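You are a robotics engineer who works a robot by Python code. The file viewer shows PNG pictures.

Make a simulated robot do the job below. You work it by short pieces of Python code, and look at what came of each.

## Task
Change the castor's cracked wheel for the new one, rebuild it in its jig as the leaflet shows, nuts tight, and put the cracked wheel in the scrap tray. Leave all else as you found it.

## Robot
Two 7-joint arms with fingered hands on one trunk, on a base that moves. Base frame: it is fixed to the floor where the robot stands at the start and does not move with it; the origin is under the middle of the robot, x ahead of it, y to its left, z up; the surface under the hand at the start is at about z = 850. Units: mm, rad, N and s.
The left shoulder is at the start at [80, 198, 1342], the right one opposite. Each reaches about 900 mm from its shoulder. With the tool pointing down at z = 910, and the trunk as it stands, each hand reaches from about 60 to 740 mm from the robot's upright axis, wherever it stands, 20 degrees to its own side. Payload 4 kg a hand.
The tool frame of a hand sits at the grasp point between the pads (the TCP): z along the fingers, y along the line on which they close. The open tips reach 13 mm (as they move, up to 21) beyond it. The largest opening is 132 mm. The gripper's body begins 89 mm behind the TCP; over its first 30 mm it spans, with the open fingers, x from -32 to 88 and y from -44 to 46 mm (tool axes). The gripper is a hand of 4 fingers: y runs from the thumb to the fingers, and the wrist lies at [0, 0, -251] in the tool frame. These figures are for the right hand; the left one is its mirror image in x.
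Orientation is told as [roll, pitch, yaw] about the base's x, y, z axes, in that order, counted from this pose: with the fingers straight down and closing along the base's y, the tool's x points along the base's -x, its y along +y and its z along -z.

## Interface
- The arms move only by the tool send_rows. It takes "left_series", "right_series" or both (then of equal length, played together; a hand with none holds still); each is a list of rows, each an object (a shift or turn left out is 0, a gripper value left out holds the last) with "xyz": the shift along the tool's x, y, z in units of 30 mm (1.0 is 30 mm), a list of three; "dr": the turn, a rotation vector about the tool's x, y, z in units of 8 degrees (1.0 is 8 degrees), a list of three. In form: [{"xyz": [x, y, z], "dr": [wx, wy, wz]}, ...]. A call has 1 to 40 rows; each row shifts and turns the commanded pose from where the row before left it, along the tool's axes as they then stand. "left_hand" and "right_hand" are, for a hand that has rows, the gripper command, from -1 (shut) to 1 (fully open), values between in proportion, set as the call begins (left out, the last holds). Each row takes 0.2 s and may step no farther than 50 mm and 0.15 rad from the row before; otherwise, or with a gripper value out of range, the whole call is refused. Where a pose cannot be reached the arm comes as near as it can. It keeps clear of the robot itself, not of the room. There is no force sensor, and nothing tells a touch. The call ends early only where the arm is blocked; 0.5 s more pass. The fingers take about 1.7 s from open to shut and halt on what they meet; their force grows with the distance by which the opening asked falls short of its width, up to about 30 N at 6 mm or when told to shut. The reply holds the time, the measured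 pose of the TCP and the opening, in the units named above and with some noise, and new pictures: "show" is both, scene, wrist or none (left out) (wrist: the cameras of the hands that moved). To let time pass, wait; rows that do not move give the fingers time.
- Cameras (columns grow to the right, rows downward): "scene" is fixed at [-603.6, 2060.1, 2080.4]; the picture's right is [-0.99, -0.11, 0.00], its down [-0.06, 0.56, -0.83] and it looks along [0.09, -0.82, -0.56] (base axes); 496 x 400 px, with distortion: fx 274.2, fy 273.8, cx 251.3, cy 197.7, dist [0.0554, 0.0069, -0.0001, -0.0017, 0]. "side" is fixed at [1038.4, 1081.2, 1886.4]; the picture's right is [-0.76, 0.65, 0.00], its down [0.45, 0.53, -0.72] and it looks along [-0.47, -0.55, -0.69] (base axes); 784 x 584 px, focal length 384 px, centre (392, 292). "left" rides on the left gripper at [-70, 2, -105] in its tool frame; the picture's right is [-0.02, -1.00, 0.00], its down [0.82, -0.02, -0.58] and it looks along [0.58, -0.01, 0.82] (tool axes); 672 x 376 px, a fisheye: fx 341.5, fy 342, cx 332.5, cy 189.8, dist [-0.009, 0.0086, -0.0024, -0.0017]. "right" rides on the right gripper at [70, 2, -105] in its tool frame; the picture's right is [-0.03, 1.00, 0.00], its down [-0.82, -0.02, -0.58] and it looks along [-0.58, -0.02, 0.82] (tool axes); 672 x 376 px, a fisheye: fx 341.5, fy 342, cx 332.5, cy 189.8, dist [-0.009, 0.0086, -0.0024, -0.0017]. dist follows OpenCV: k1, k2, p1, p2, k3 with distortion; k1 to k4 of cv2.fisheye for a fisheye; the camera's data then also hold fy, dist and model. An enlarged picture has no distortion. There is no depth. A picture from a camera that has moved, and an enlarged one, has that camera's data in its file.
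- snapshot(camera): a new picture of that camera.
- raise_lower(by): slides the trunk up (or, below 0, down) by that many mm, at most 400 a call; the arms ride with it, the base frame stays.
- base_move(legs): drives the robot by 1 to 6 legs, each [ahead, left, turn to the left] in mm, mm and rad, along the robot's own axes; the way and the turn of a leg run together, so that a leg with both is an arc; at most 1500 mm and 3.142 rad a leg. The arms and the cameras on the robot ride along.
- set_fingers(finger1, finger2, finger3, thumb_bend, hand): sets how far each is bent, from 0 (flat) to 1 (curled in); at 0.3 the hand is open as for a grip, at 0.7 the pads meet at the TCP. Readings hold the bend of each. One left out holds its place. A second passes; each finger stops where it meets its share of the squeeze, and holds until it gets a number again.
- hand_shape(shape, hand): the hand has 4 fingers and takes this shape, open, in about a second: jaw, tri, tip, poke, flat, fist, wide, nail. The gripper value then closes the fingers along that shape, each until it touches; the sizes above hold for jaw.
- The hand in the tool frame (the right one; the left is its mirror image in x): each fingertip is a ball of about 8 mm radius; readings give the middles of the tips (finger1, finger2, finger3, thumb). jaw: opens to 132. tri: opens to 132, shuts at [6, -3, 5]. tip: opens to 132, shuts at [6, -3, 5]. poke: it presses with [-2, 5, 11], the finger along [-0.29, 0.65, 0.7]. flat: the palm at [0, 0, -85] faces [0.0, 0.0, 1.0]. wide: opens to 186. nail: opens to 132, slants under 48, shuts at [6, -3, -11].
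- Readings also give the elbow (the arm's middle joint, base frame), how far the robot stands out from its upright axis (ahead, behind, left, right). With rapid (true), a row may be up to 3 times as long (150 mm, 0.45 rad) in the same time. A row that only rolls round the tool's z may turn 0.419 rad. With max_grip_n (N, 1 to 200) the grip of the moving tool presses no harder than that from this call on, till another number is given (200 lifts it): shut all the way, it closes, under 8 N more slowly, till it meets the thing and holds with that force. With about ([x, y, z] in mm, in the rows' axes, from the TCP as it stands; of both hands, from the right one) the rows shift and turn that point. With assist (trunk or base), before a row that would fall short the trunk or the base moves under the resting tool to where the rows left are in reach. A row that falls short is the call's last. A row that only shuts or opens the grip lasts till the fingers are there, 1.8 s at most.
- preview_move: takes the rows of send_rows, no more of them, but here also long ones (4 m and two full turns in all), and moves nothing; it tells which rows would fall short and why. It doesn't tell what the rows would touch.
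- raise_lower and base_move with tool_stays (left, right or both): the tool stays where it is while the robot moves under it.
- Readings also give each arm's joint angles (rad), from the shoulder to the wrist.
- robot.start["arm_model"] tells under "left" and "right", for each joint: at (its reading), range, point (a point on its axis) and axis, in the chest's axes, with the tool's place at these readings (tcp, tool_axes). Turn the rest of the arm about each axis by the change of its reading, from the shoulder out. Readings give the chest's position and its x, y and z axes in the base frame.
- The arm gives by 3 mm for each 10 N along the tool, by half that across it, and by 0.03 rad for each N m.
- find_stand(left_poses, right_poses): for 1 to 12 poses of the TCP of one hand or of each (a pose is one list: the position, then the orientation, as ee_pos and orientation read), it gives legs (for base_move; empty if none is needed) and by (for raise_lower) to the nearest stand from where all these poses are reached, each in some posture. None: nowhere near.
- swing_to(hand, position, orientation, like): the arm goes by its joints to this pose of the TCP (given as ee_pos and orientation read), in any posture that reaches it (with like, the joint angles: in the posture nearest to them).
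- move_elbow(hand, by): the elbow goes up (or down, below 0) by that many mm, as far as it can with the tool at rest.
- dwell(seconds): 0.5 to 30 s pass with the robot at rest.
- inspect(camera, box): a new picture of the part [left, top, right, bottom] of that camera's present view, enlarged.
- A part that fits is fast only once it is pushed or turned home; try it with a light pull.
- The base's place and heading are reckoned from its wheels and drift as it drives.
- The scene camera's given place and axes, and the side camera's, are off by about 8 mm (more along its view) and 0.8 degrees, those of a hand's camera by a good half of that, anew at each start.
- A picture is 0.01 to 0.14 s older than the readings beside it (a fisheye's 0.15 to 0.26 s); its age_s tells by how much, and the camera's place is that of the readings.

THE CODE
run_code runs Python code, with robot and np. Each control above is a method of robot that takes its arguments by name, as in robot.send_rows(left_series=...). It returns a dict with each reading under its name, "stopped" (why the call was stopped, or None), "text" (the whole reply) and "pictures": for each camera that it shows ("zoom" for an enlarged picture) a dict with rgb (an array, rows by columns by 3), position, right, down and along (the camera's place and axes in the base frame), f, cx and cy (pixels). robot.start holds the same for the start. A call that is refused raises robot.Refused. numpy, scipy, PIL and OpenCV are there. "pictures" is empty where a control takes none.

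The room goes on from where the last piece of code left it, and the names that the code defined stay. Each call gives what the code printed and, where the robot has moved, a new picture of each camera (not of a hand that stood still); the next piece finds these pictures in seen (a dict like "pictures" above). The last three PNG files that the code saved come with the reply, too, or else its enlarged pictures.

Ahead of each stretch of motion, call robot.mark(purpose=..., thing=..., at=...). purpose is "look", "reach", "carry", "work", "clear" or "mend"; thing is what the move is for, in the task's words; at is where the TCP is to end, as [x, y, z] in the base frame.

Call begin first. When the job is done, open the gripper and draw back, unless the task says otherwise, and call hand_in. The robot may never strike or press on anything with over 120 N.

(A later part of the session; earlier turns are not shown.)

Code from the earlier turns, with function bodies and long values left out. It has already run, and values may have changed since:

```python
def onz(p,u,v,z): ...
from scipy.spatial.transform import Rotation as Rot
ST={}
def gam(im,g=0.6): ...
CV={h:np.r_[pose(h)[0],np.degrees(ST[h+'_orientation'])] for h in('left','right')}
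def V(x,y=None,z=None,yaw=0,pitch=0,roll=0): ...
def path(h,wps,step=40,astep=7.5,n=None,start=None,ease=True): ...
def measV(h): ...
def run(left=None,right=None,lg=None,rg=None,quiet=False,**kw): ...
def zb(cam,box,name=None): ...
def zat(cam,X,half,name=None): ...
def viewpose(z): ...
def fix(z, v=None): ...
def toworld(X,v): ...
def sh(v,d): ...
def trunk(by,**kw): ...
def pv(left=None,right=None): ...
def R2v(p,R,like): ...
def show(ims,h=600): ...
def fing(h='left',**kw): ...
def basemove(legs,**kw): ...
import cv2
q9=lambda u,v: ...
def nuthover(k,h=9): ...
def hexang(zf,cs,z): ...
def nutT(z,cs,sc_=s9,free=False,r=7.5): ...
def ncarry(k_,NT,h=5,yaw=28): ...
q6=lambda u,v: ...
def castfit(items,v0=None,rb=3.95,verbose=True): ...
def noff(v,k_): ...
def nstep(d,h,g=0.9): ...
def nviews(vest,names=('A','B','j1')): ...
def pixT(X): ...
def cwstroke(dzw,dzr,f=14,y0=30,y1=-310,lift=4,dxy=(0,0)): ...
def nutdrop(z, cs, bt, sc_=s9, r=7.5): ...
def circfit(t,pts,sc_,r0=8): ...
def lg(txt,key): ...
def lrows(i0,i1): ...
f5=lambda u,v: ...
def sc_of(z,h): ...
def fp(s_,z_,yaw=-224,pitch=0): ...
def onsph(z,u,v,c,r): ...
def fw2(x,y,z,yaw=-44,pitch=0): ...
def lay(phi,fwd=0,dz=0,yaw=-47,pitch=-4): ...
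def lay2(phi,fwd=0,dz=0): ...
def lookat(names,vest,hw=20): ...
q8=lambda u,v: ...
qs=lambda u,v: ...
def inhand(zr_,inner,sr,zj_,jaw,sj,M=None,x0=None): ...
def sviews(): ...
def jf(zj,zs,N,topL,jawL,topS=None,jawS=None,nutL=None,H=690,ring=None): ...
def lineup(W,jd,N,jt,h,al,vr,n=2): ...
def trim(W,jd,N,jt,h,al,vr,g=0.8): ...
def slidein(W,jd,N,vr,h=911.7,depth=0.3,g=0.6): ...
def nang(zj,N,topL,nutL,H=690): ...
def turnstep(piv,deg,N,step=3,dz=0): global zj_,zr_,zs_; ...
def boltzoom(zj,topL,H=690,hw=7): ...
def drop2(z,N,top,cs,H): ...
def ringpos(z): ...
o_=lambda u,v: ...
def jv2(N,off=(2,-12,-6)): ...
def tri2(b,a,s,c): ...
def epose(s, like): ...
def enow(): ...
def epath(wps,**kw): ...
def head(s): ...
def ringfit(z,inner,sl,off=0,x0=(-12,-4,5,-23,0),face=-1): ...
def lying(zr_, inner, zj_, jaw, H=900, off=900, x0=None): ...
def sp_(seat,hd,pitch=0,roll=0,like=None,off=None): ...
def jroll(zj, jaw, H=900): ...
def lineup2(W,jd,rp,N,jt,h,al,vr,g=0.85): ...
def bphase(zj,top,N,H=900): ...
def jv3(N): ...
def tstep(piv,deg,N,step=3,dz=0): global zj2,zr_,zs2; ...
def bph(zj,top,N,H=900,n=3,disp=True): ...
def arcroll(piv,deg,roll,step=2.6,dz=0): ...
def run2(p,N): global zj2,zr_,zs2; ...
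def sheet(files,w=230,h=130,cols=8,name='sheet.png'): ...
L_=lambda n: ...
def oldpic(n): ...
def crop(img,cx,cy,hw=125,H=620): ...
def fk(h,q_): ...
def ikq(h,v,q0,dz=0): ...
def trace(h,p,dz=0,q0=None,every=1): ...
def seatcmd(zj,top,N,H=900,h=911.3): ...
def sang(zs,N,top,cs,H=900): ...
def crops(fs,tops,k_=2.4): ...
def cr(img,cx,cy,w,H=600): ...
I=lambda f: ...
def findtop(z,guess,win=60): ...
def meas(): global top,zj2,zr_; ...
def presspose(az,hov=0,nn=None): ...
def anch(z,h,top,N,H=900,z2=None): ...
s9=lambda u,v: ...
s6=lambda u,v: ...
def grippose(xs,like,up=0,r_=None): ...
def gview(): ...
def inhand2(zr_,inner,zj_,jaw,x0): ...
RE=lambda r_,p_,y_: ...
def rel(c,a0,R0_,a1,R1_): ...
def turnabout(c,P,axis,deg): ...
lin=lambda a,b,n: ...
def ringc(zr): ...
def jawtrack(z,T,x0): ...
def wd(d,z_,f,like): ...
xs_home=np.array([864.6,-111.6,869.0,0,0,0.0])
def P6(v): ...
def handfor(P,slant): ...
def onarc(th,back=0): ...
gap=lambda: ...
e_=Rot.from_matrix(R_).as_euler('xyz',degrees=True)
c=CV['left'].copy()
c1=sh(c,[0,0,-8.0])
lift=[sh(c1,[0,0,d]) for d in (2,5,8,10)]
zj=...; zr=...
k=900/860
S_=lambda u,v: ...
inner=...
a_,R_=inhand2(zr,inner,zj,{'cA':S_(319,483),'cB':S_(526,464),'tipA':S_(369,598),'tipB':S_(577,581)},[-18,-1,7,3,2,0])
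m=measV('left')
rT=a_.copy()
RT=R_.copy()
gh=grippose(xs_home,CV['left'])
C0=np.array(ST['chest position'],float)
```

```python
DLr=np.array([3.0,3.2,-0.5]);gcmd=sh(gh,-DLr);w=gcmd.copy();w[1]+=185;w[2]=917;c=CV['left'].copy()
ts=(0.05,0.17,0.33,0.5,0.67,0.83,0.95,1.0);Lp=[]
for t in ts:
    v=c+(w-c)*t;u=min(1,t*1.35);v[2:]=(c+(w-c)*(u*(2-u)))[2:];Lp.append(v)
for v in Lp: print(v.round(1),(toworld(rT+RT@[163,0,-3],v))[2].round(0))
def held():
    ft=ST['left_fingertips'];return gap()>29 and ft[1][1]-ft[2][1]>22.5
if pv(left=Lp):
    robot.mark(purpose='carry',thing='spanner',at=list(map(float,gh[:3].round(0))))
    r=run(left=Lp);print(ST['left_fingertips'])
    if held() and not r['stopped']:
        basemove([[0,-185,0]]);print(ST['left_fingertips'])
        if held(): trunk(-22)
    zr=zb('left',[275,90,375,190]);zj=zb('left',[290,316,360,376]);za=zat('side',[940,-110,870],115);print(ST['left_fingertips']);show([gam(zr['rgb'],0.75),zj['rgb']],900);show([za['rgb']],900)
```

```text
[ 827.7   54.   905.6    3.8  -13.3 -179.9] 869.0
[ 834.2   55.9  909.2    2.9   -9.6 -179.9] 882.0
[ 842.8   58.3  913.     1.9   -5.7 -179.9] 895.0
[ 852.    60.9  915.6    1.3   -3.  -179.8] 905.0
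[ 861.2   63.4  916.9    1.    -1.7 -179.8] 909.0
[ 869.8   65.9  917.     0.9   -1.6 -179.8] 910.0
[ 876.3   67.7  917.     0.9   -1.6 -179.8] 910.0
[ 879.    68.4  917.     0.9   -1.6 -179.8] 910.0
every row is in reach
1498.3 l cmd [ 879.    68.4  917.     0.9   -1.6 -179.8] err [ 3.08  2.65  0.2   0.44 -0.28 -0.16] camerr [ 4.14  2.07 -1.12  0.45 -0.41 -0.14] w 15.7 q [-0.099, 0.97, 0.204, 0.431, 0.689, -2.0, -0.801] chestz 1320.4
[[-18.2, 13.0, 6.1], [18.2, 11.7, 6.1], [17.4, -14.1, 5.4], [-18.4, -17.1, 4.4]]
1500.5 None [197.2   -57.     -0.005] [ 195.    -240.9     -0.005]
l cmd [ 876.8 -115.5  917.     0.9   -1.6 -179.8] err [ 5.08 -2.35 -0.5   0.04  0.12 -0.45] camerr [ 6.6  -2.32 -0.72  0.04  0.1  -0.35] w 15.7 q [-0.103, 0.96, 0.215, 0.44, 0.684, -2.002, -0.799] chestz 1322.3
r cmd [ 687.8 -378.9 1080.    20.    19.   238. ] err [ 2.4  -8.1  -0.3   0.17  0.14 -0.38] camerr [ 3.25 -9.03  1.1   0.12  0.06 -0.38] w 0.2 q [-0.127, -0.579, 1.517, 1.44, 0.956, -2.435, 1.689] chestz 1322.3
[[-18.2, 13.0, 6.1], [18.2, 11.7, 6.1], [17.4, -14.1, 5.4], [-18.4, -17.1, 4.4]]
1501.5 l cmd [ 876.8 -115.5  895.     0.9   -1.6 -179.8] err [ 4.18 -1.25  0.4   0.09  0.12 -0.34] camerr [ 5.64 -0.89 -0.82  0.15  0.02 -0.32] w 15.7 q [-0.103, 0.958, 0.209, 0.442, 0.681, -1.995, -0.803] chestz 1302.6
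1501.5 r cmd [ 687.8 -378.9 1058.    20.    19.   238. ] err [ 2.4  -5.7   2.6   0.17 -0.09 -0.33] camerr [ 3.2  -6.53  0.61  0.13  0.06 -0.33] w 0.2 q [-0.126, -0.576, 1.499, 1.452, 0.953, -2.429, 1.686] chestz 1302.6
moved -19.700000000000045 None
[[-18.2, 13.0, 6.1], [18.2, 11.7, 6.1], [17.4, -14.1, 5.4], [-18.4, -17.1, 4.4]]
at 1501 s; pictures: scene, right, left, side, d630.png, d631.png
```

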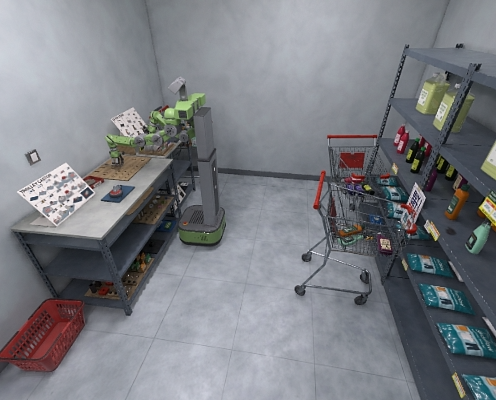

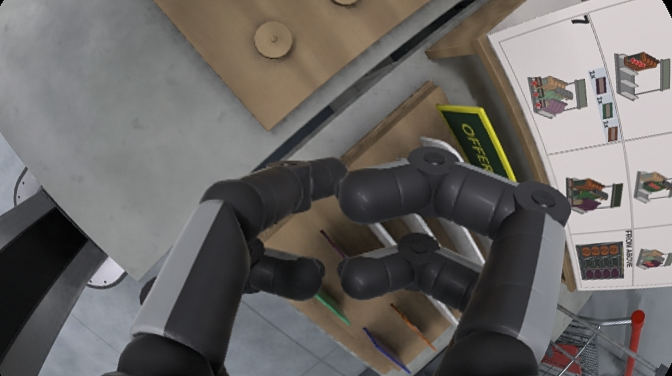

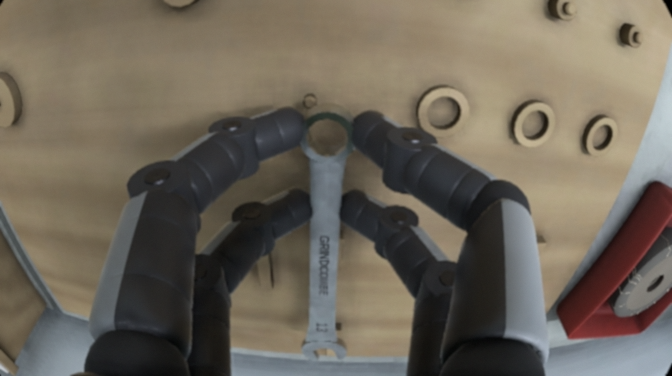

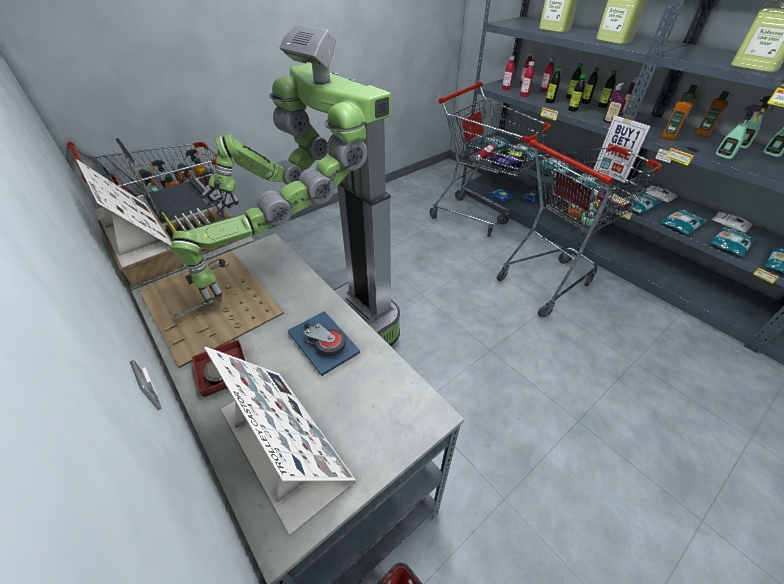

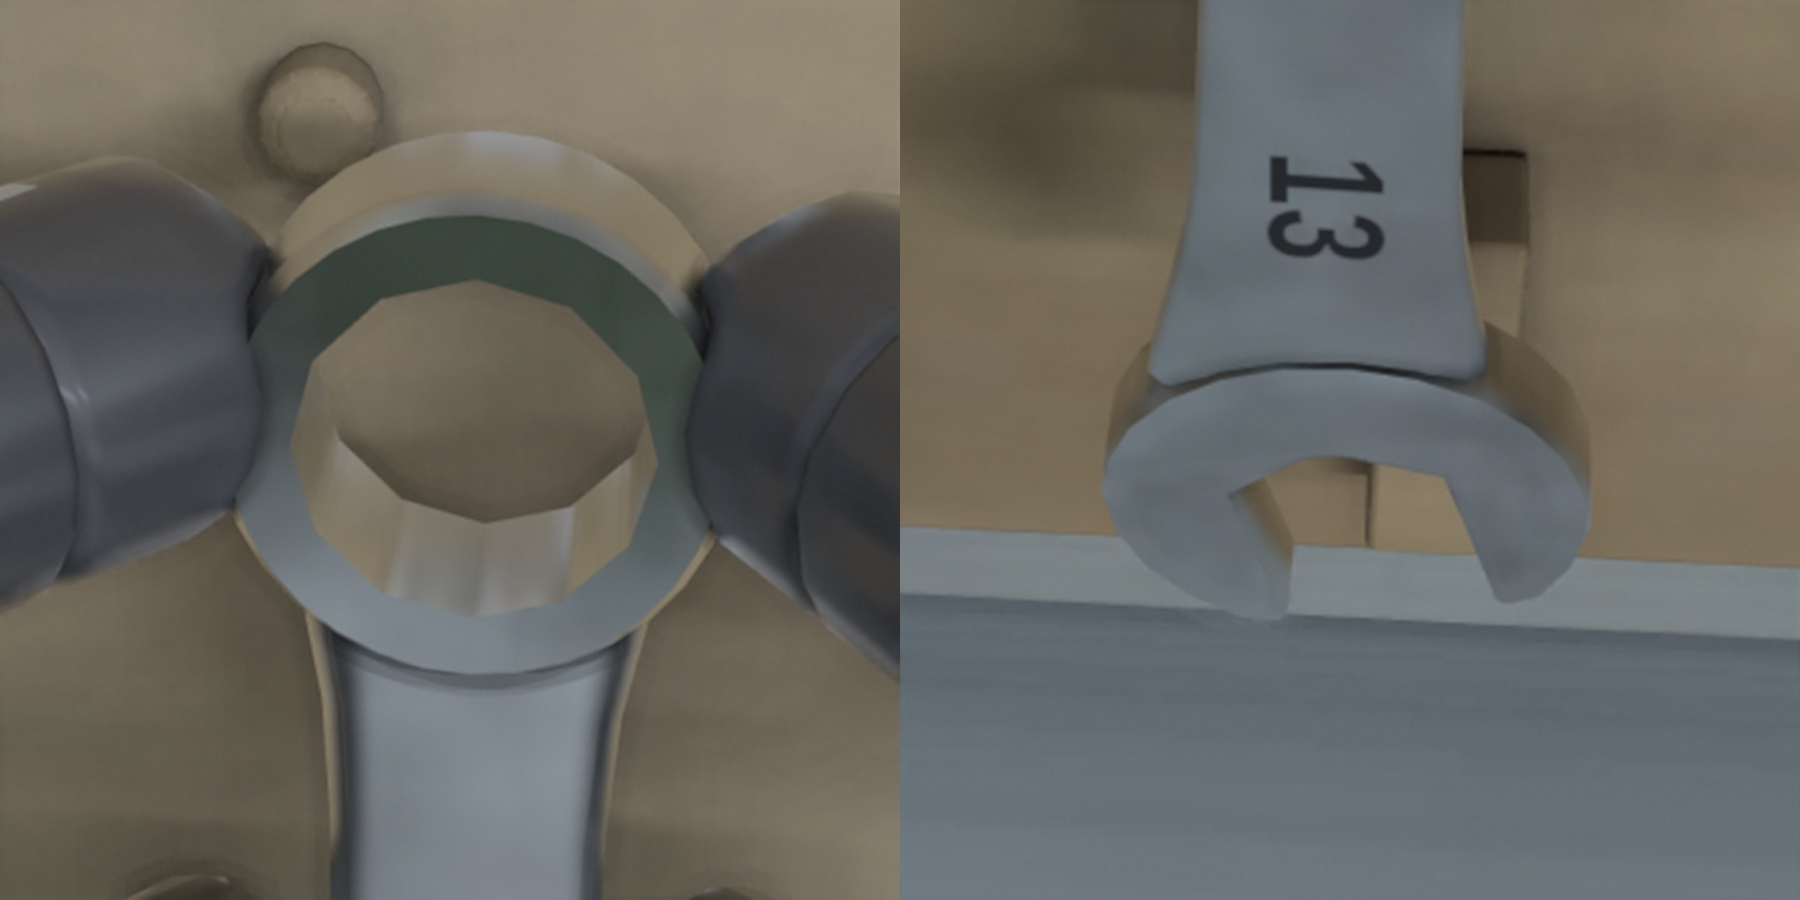

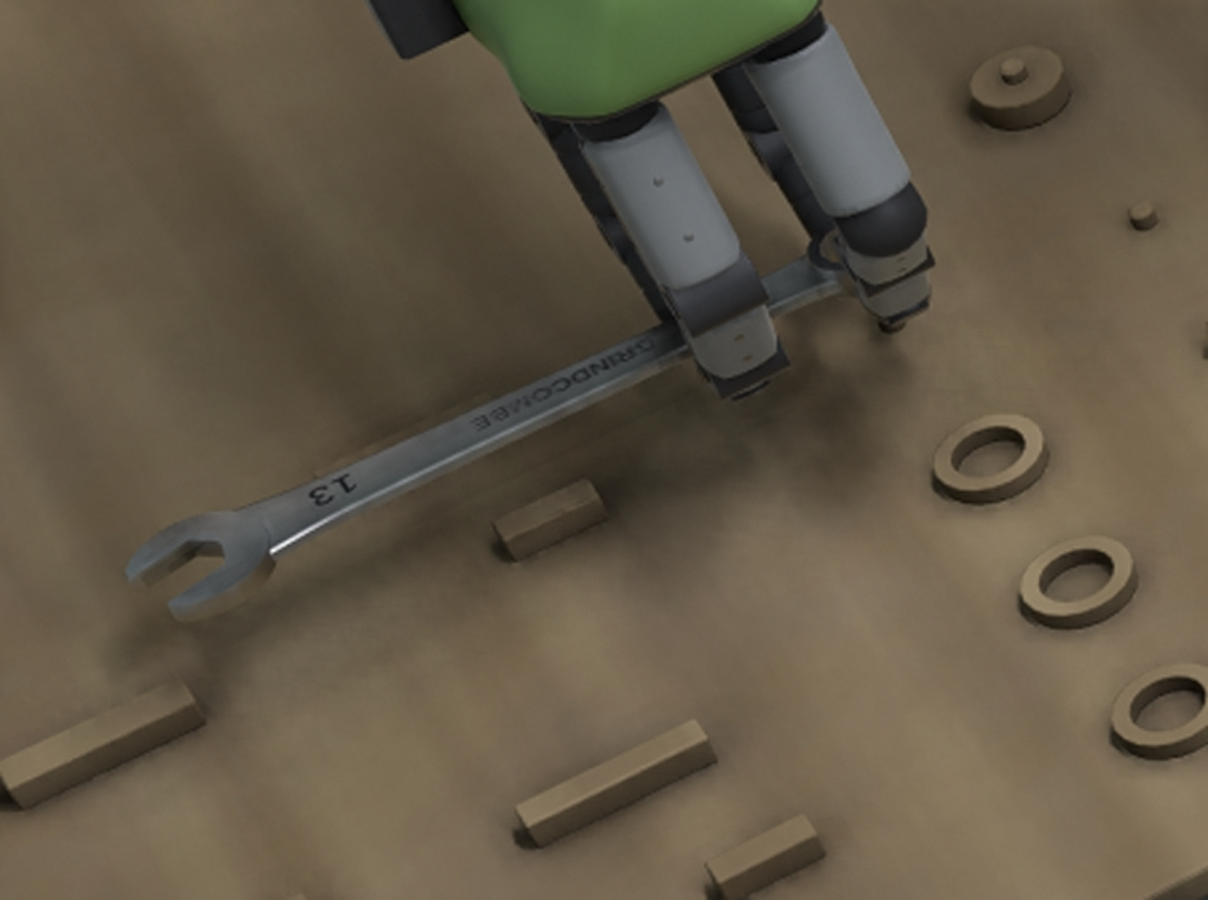

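```python
inner=[(476,280),(573,306),(639,377),(658,462),(630,545),(566,599),(472,617),(381,594),(316,532),(290,448),(313,362),(381,298)]
a_,R_=inhand2(zr,inner,zj,{'cA':(328,494),'cB':(545,476),'tipA':(378,616),'tipB':(599,600)},[-18,-1,5,1,2,0])
s9=672/900;fr=fix(zr);fj=fix(zj);p_,Rv=viewpose(zr)
ring=p_+Rv@a_;print('ring',ring.round(1),'jawtipA',(p_+Rv@(a_+R_@[163.2,-2.8,-3.2])).round(1),'handle@83',(p_+Rv@(a_+R_@[83,0,0])).round(1),'world rpy',Rot.from_matrix(Rv@R_).as_euler('xyz',degrees=True).round(1))
print('pin top',onz(fr,320*s9,128*s9,864).round(1),'pin foot',onz(fr,321*s9,104*s9,858).round(1))
print('bar near top R',onz(fj,627*s9,243*s9,866).round(1),'foot R',onz(fj,626*s9,153*s9,858).round(1),'far top L',onz(fj,470*s9,548*s9,866).round(1))
fa=fix(za);sa=za['rgb'].shape[0]/900
for n,(u,v),zz in [('short a',(500,523),866),('short b',(594,484),866),('jawbar b',(180,686),866),('pin',(891,318),864)]: print(n,onz(fa,u*sa,v*sa,zz).round(1))
print('tipA side',onz(fa,128*sa,574*sa,(p_+Rv@(a_+R_@[163.2,-2.8,3.2]))[2]).round(1),'tipB',onz(fa,168*sa,603*sa,(p_+Rv@(a_+R_@[159.3,12.3,3.2]))[2]).round(1),(p_+Rv@(a_+R_@[159.3,12.3,3.2])).round(1))
import glob,os
print([f for f in sorted(glob.glob('*.png'),key=os.path.getmtime)[:14]])
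st=robot.start['pictures']['side']['rgb'];im=cv2.resize(st[280:345,160:250],None,fx=10,fy=10,interpolation=cv2.INTER_CUBIC)
zw=zb('left',[250,150,400,300])
show([im,zw['rgb']],650)
```

```text
ring mid [-17.15  -2.01   4.98] roll,pitch,yaw [2.3  1.4  0.39] handle@front [19.8 -1.8  4.1] res 2.0
ring [ 862.8 -114.2  890.3] jawtipA [1026.  -118.3  886.5] handle@83 [ 945.8 -114.9  890.1] world rpy [ 1.2  0.2 -0.5]
pin top [ 860.2 -122.9  864. ] pin foot [ 861.1 -123.3  858. ]
bar near top R [1026.7 -102.3  866. ] foot R [1028.2 -102.3  858. ] far top L [1067.2 -112.6  866. ]
short a [ 957.6 -109.6  866. ]
short b [ 936.8 -107.7  866. ]
jawbar b [1029.6 -106.9  866. ]
pin [ 863.3 -117.4  864. ]
tipA side [1027.2 -116.5  892.9] tipB [1023.5 -101.5  893.3] [1022.2 -103.3  893.3]
['a3.png', 'a1.png', 'side.png', 'left.png', 'za.png', 'z2.png', 'zn.png', 'zq.png', 't2.png', 'c.png', 'r.png', 't4.png', 't3.png', 'a.png']
at 1501 s; pictures: d632.png
```

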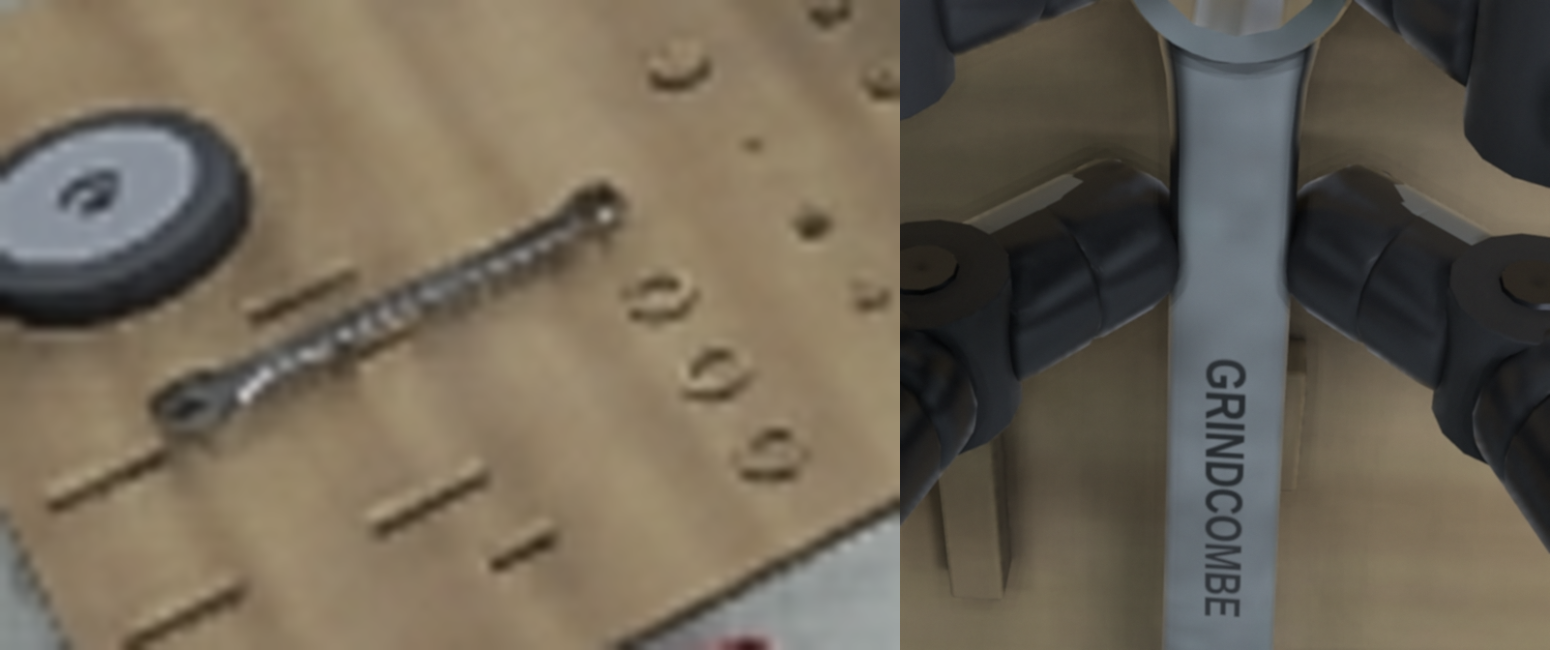

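```python
s0=dict(robot.start['pictures']['side']);s0['cam']='side';f0=fix(s0)
o=lambda u,v,z:onz(f0,160+u/10-0.5,280+v/10-0.5,z)
o2=lambda u,v,z:onz(f0,160+u/10,280+v/10,z)
for f_ in (o,o2): print('ring',f_(598,203,871).round(1),'jawc',f_(190,405,871).round(1),'mid',f_(400,305,871).round(1),'ringped',f_(660,297,863).round(1),'shortbar2',f_(523,543,864).round(1))
print('ringped zoom',onz(fa,989*sa,452*sa,863).round(1),'shortbar2',onz(fa,765*sa,848*sa,866).round(1))
fw=fix(zw);sw=zw['rgb'].shape[0]/650
print('short bar R edge near/far',onz(fw,(1306-900)*sw,372*sw,866).round(1),onz(fw,(1299-900)*sw,488*sw,866).round(1),'foot',onz(fw,(1305-900)*sw,338*sw,858).round(1))
for f in ['za.png','z2.png','zn.png','zq.png','a1.png','a3.png']:
    print(f,cv2.imread(f).shape)
```

```text
ring [ 863.9 -115.6  871. ] jawc [1015.7 -112.2  871. ] mid [ 940.3 -111.9  871. ] ringped [865.3 -62.2 863. ] shortbar2 [950.7  21.3 864. ]
ring [ 863.6 -111.8  871. ] jawc [1015.2 -108.6  871. ] mid [ 939.9 -108.2  871. ] ringped [864.9 -58.6 863. ] shortbar2 [950.2  24.6 864. ]
ringped zoom [863.9 -61.5 863. ] shortbar2 [950.3  23.6 866. ]
short bar R edge near/far [ 935.2 -105.   866. ] [ 956.8 -105.1  866. ] foot [ 936.2 -105.1  858. ]
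za.png (584, 784, 3)
z2.png (584, 784, 3)
zn.png (672, 672, 3)
zq.png (584, 784, 3)
a1.png (950, 1900, 3)
a3.png (672, 672, 3)
at 1501 s; pictures: none, as the robot has not moved
```

```python
rT=a_.copy();RT=R_.copy();c=CV['left'].copy()
vnow=R2v(p_,Rv,c);gt=grippose(np.array([864.2,-111.2,869.3,0,0,0.8]),c);d=gt-vnow;g=c+d;print(vnow.round(1),gt.round(1),g.round(1))
Lp=[]
for t,u in ((0.15,0.35),(0.42,0.8),(0.68,1),(0.86,1),(0.96,1),(1,1)):
    v=c+d*u;v[2]=c[2]+d[2]*t;Lp.append(v)
if pv(left=Lp):
    r=run(left=Lp)
    zr=zb('left',[275,90,375,190]);zj=zb('left',[290,316,360,376]);za=zat('side',[940,-110,868],100);zw=zb('left',[250,200,400,350]);print(ST['left_fingertips'],ST['left_bend'])
    p_,Rv=viewpose(zr);print('ring',(p_+Rv@a_).round(1),'h82',(p_+Rv@(a_+R_@[82,0,0])).round(1))
    show([gam(zr['rgb'],0.75),zj['rgb']],900);show([za['rgb'],zw['rgb']],780)
```

```text
[ 880.1 -116.2  894.9    1.1   -1.6 -180.1] [ 881.5 -112.7  873.9    2.3   -1.4 -178.9] [ 878.2 -112.   874.1    2.1   -1.4 -178.6]
every row is in reach
1502.9 l cmd [ 878.2 -112.   874.1    2.1   -1.4 -178.6] err [ 5.57 -2.14  2.33  0.15  0.06 -0.5 ] camerr [ 6.98  0.2   1.77  0.14 -0.04 -0.5 ] w 15.9 q [-0.089, 1.012, 0.117, 0.412, 0.649, -1.894, -0.852] chestz 1302.7
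[[-18.3, 14.2, 6.3], [18.2, 11.7, 6.1], [17.4, -14.1, 5.4], [-18.4, -17.1, 4.4]] [0.66, 0.68, 0.66, 0.63]
ring [ 865.1 -111.1  870.8] h82 [ 947.1 -110.2  870.7]
at 1503 s; pictures: scene, left, side, d633.png, d634.png
```

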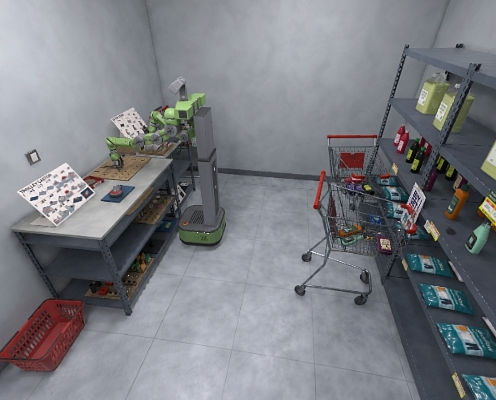

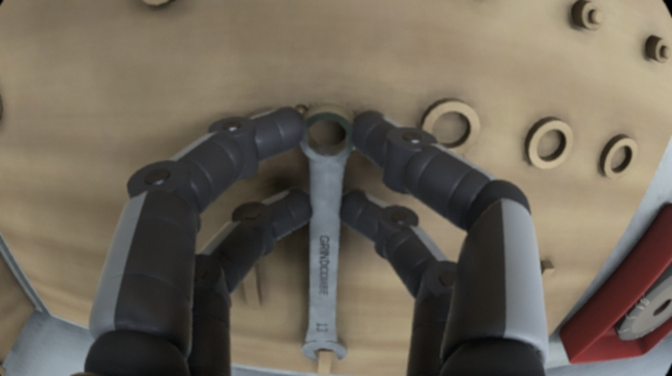

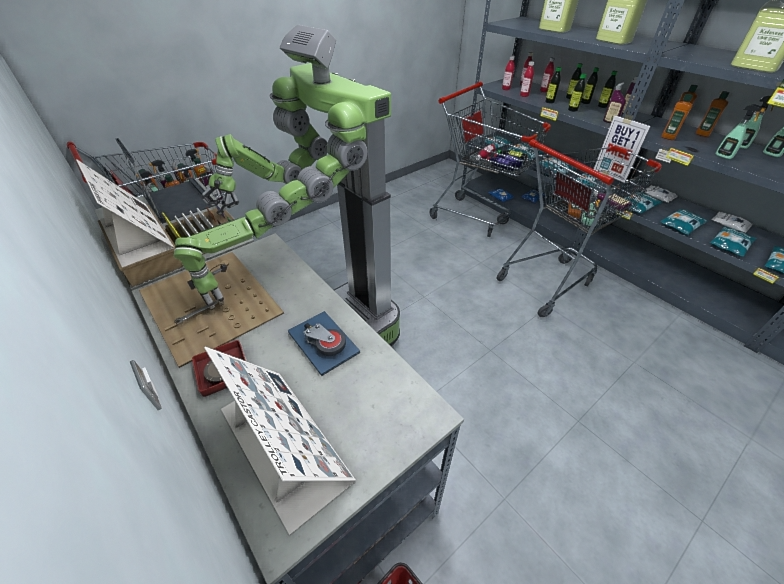

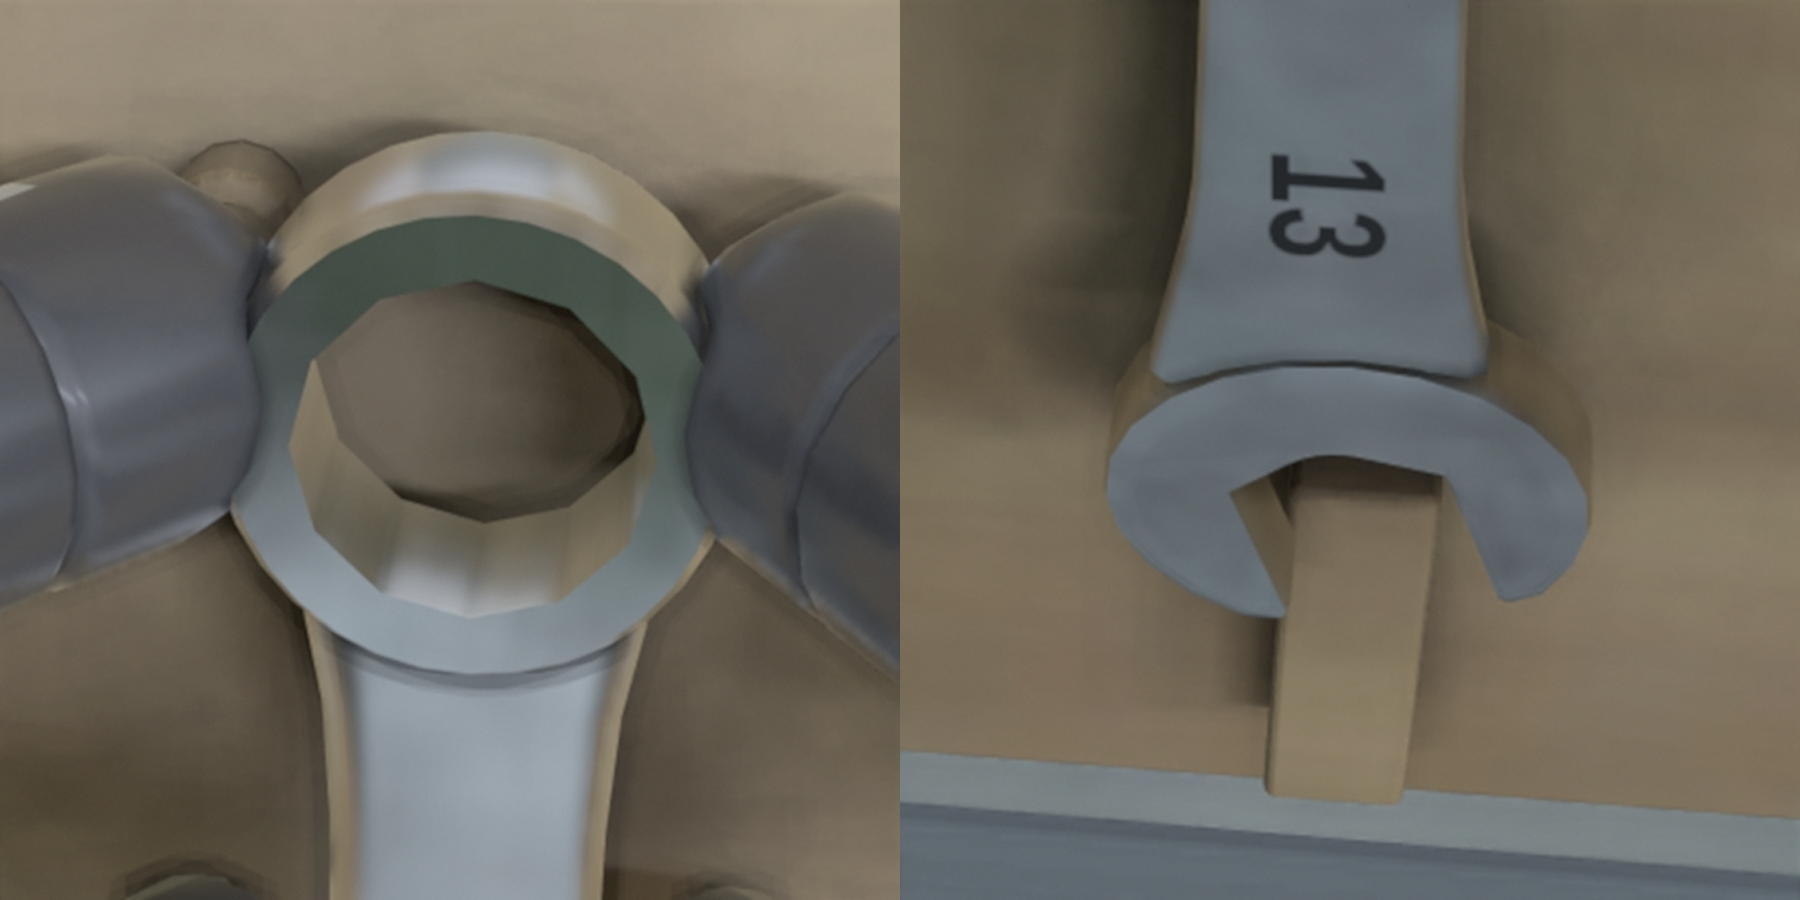

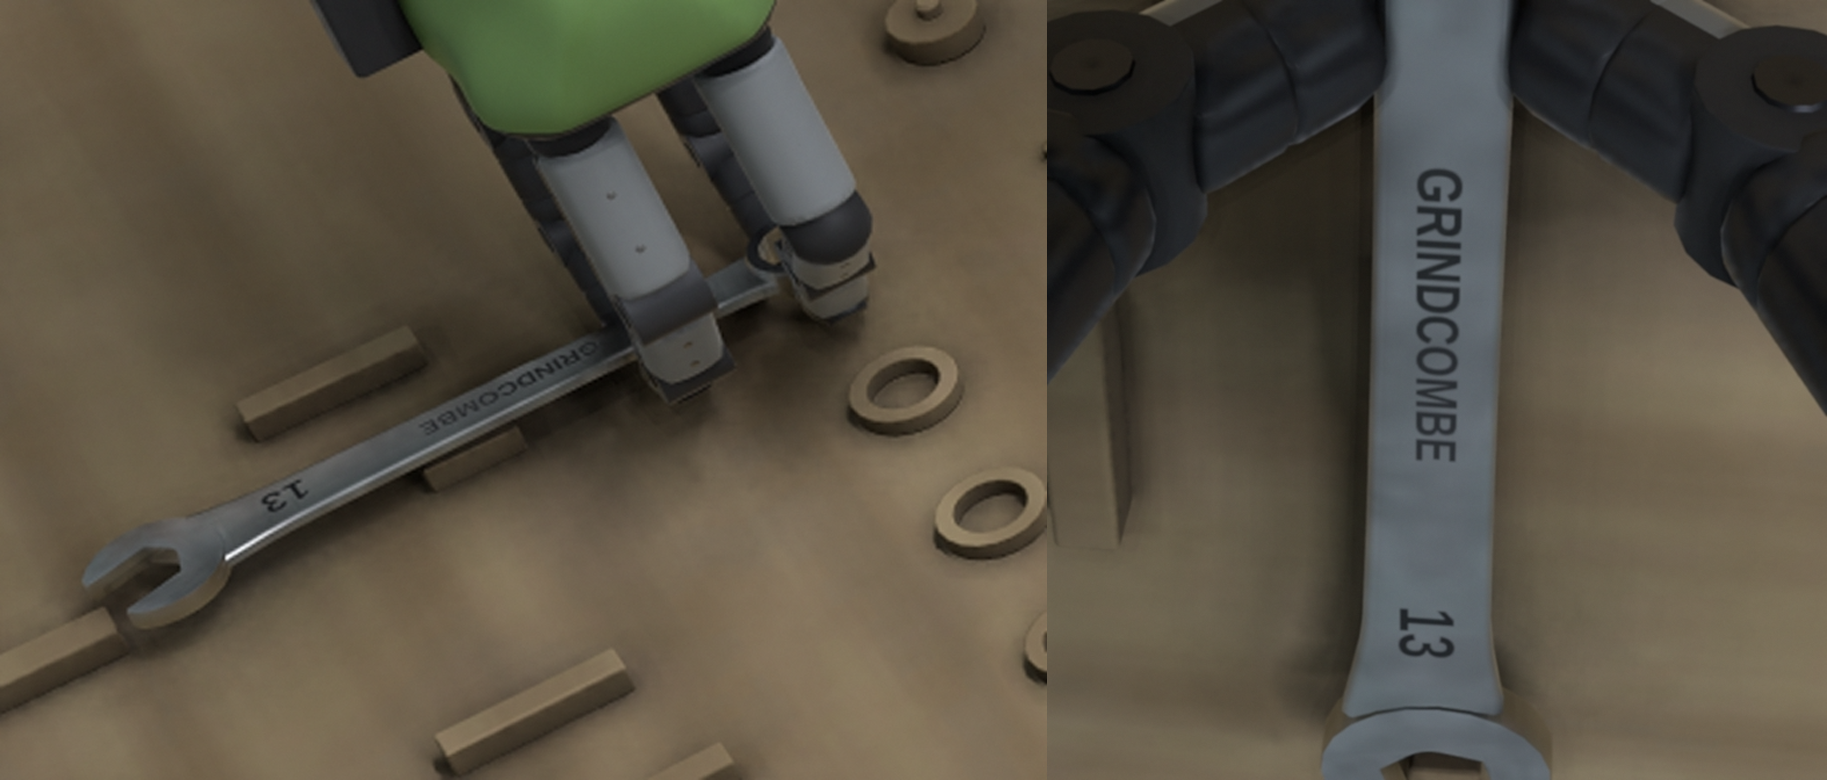

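```python
c=CV['left'].copy();c1=sh(c,[-0.5,0,-1.6])
up=[sh(c1,[0,0,d]) for d in (4,12,24,38)]
if pv(left=[c1]+up):
    run(left=[c1])
    robot.mark(purpose='clear',thing='spanner',at=[882,-112,912])
    fing(finger1=0.605,thumb_bend=0.58,finger2=0.625,finger3=0.61)
    zl=zb('left',[250,80,410,240]);za=zat('side',[940,-110,868],100);print(ST['left_fingertips'])
    show([za['rgb'],zl['rgb']],780)
```

```text
every row is in reach
1503.6 l cmd [ 877.7 -112.   872.5    2.1   -1.4 -178.6] err [ 6.07 -0.94  2.83  0.27  0.   -0.38] camerr [ 6.73 -1.17  3.28  0.19 -0.12 -0.39] w 15.7 q [-0.087, 1.021, 0.105, 0.407, 0.648, -1.885, -0.855] chestz 1302.2
  1504.9 left [[-19.0, 24.1, 5.8], [18.2, 19.0, 6.6], [18.1, -21.2, 5.0], [-17.4, -26.7, 3.4]] err [ 5.8 -0.9  2.7 -0.1  0.3 -0.4]
[[-19.0, 24.1, 5.8], [18.2, 19.0, 6.6], [18.1, -21.2, 5.0], [-17.4, -26.7, 3.4]]
at 1505 s; pictures: scene, left, side, d635.png
```

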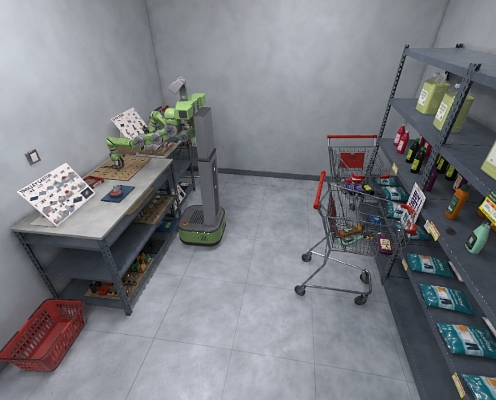

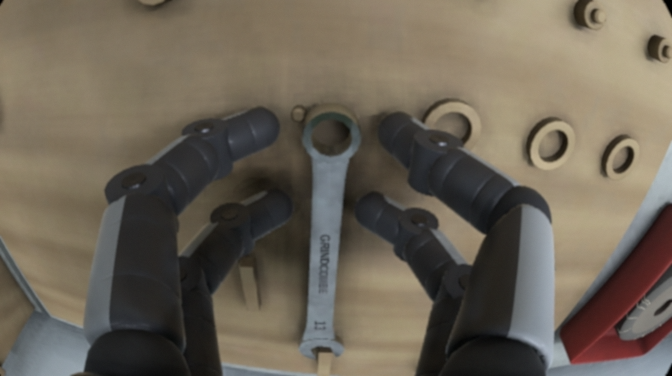

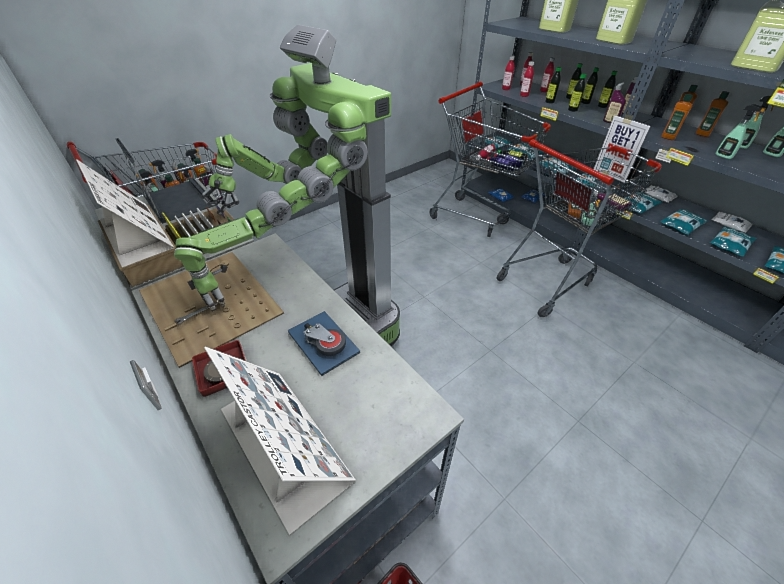

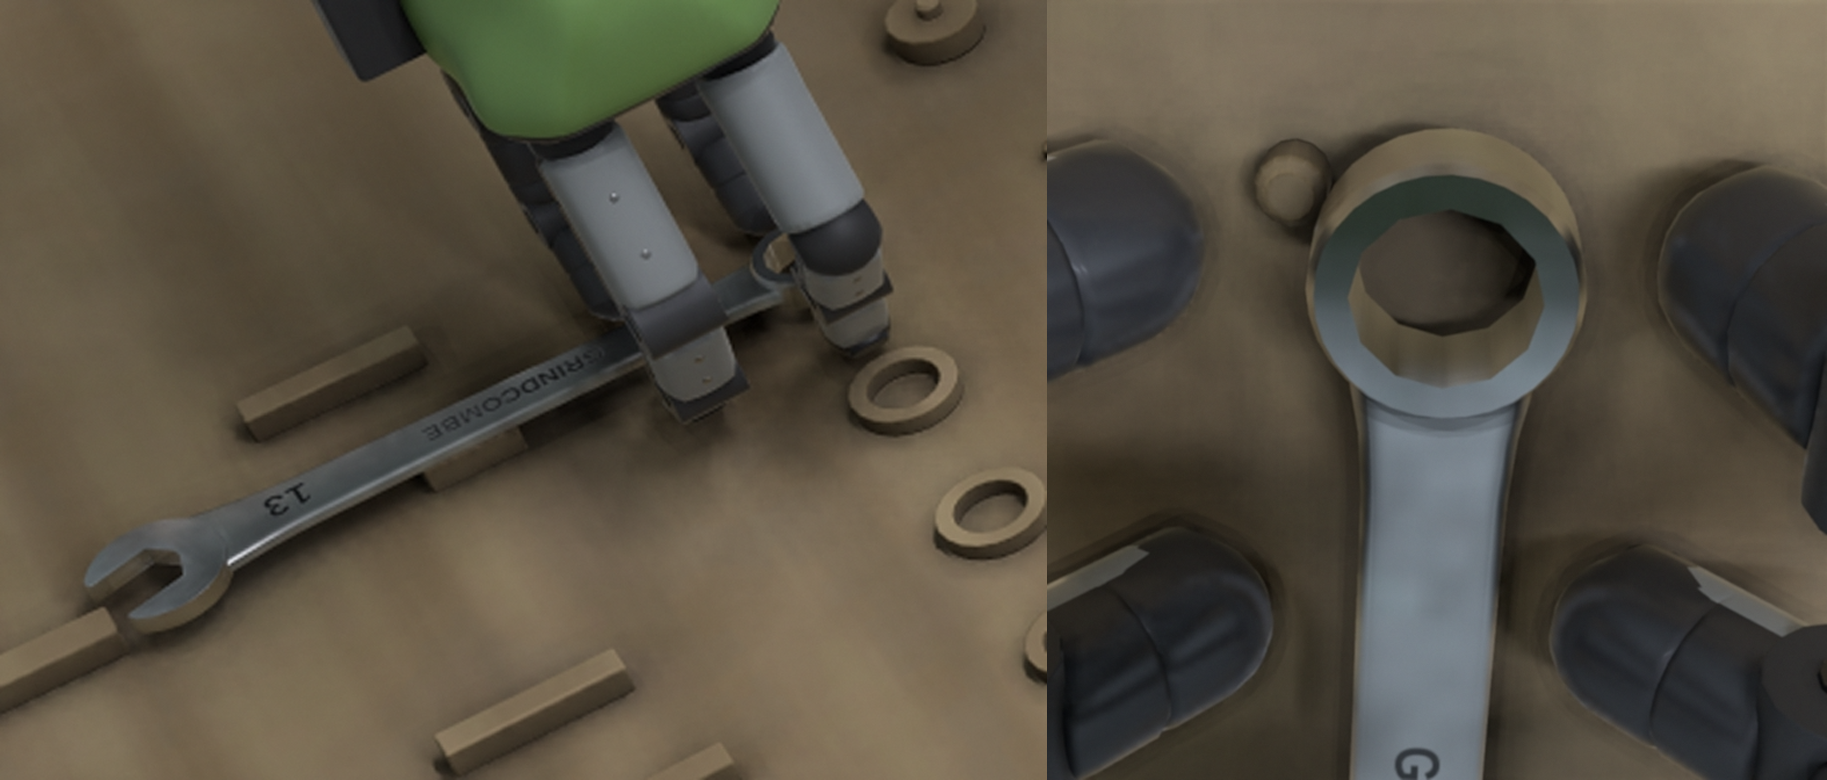

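```python
c=CV['left'].copy()
up=[sh(c,[-d*0.1,0,d]) for d in (8,26,50)]
Lw=[V(820,-95,985,-179,0,1),V(700,-50,1040,-180,0,0)]
Lp=path('left',Lw,step=40,start=up[-1]);Rp=path('right',[V(660,-350,1095,238,21,22)],n=len(Lp))
if pv(up+Lp,[CV['right']]*3+Rp):
    robot.mark(purpose='clear',thing='spanner',at=[703,-50,1040])
    run(left=up)
    run(Lp,Rp,lg=1.0,rg=1.0)
    print(ST['left_fingertips'],ST['right_fingertips'])
    z1=zat('side',[940,-110,868],110);z2=zat('side',[675,300,900],115);z3=zat('side',[960,190,870],110)
    show([z1['rgb'],z3['rgb']],680);show([z2['rgb']],1100)
```

```text
left hand would fall short: row 10 (row 10: joint 3, 6 at its end (1 is at the shoulder); short by 18.0 mm and 0.0 rad; the last pose is in reach with the trunk moved by 50.0 mm; with assist the robot looks for a place from which the rows are in reach)
at 1505 s; pictures: scene, side
```

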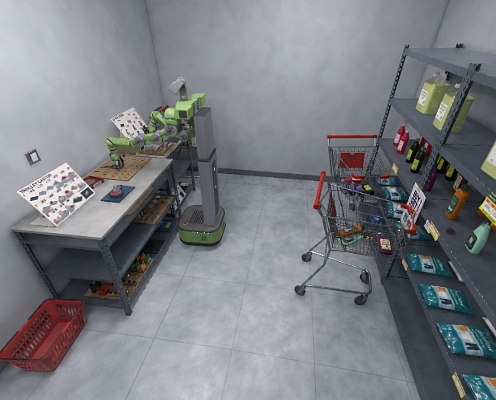

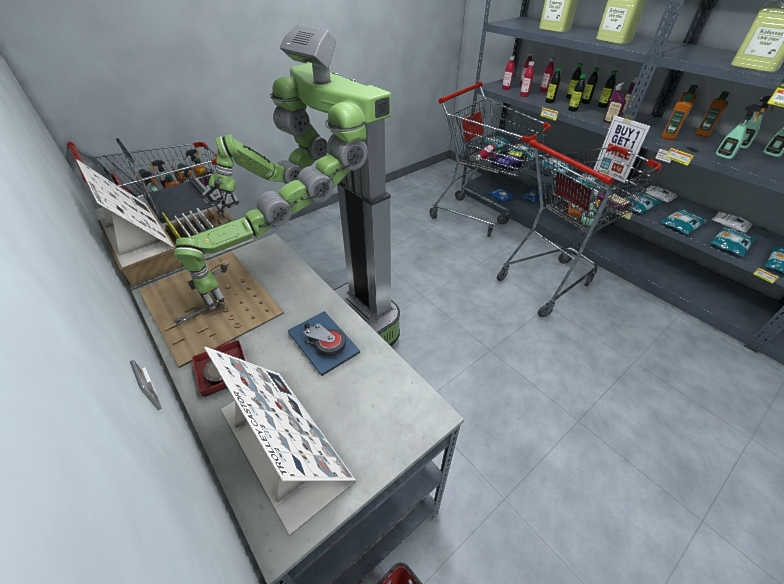

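```python
robot.mark(purpose='clear',thing='spanner',at=[713,-65,1035])
trunk(100)
Lp=path('left',[V(800,-92,1010,-179,0,1),V(710,-65,1035,-180,2,0)],step=32);Rp=path('right',[V(650,-375,1160,238,22,22)],n=len(Lp))
if pv(Lp,Rp):
    run(Lp,Rp,lg=1.0,rg=1.0)
print(ST['left_fingertips'],ST['right_fingertips'])
z1=zat('side',[940,-110,868],110);z2=zat('side',[675,300,900],115);z3=zat('side',[960,190,870],110)
show([z1['rgb'],z3['rgb']],680);show([z2['rgb']],1100)
```

```text
1506.6 l cmd [ 877.7 -112.   972.5    2.1   -1.4 -178.6] err [ 5.97 -0.14  0.03  0.04  0.   -0.5 ] camerr [ 6.37  0.88 -2.06 -0.02 -0.15 -0.5 ] w 38.3 q [-0.087, 0.991, 0.141, 0.419, 0.656, -1.909, -0.843] chestz 1396.6
1506.6 r cmd [ 687.8 -378.9 1158.    20.    19.   238. ] err [ 3.7  -4.    1.4   0.17  0.02 -0.33] camerr [ 3.95 -6.51  1.47  0.12  0.13 -0.36] w 0.2 q [-0.126, -0.585, 1.534, 1.426, 0.955, -2.431, 1.686] chestz 1396.6
moved 94.39999999999986 None
every row is in reach
1509.2 l cmd [ 710.  -65. 1035.   -0.    2. -180.] err [ 5.8   1.9   0.4   0.29  0.12 -0.15] camerr [ 5.84  1.91 -0.89  0.32  0.01 -0.23] w 131.2 q [-0.035, -0.171, 1.258, 0.925, 1.068, -2.599, -0.468] chestz 1399.6
1509.2 r cmd [ 650. -375. 1160.   22.   22.  238.] err [ 2.5  -5.4   1.2  -0.17  0.   -0.21] camerr [ 2.76 -6.39  0.21 -0.23  0.14 -0.21] w 0.2 q [-0.143, -0.771, 1.496, 1.674, 0.92, -2.372, 1.679] chestz 1399.6
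[[-17.6, 73.7, 4.7], [17.6, 73.7, 4.7], [18.0, -74.8, 5.2], [-18.2, -74.1, 4.4]] [[18.3, 10.9, -33.3], [-17.7, 11.1, -32.9], [-18.2, -11.2, -32.1], [0.4, 0.4, 5.0]]
at 1509 s; pictures: scene, right, left, side, d636.png, d637.png
```

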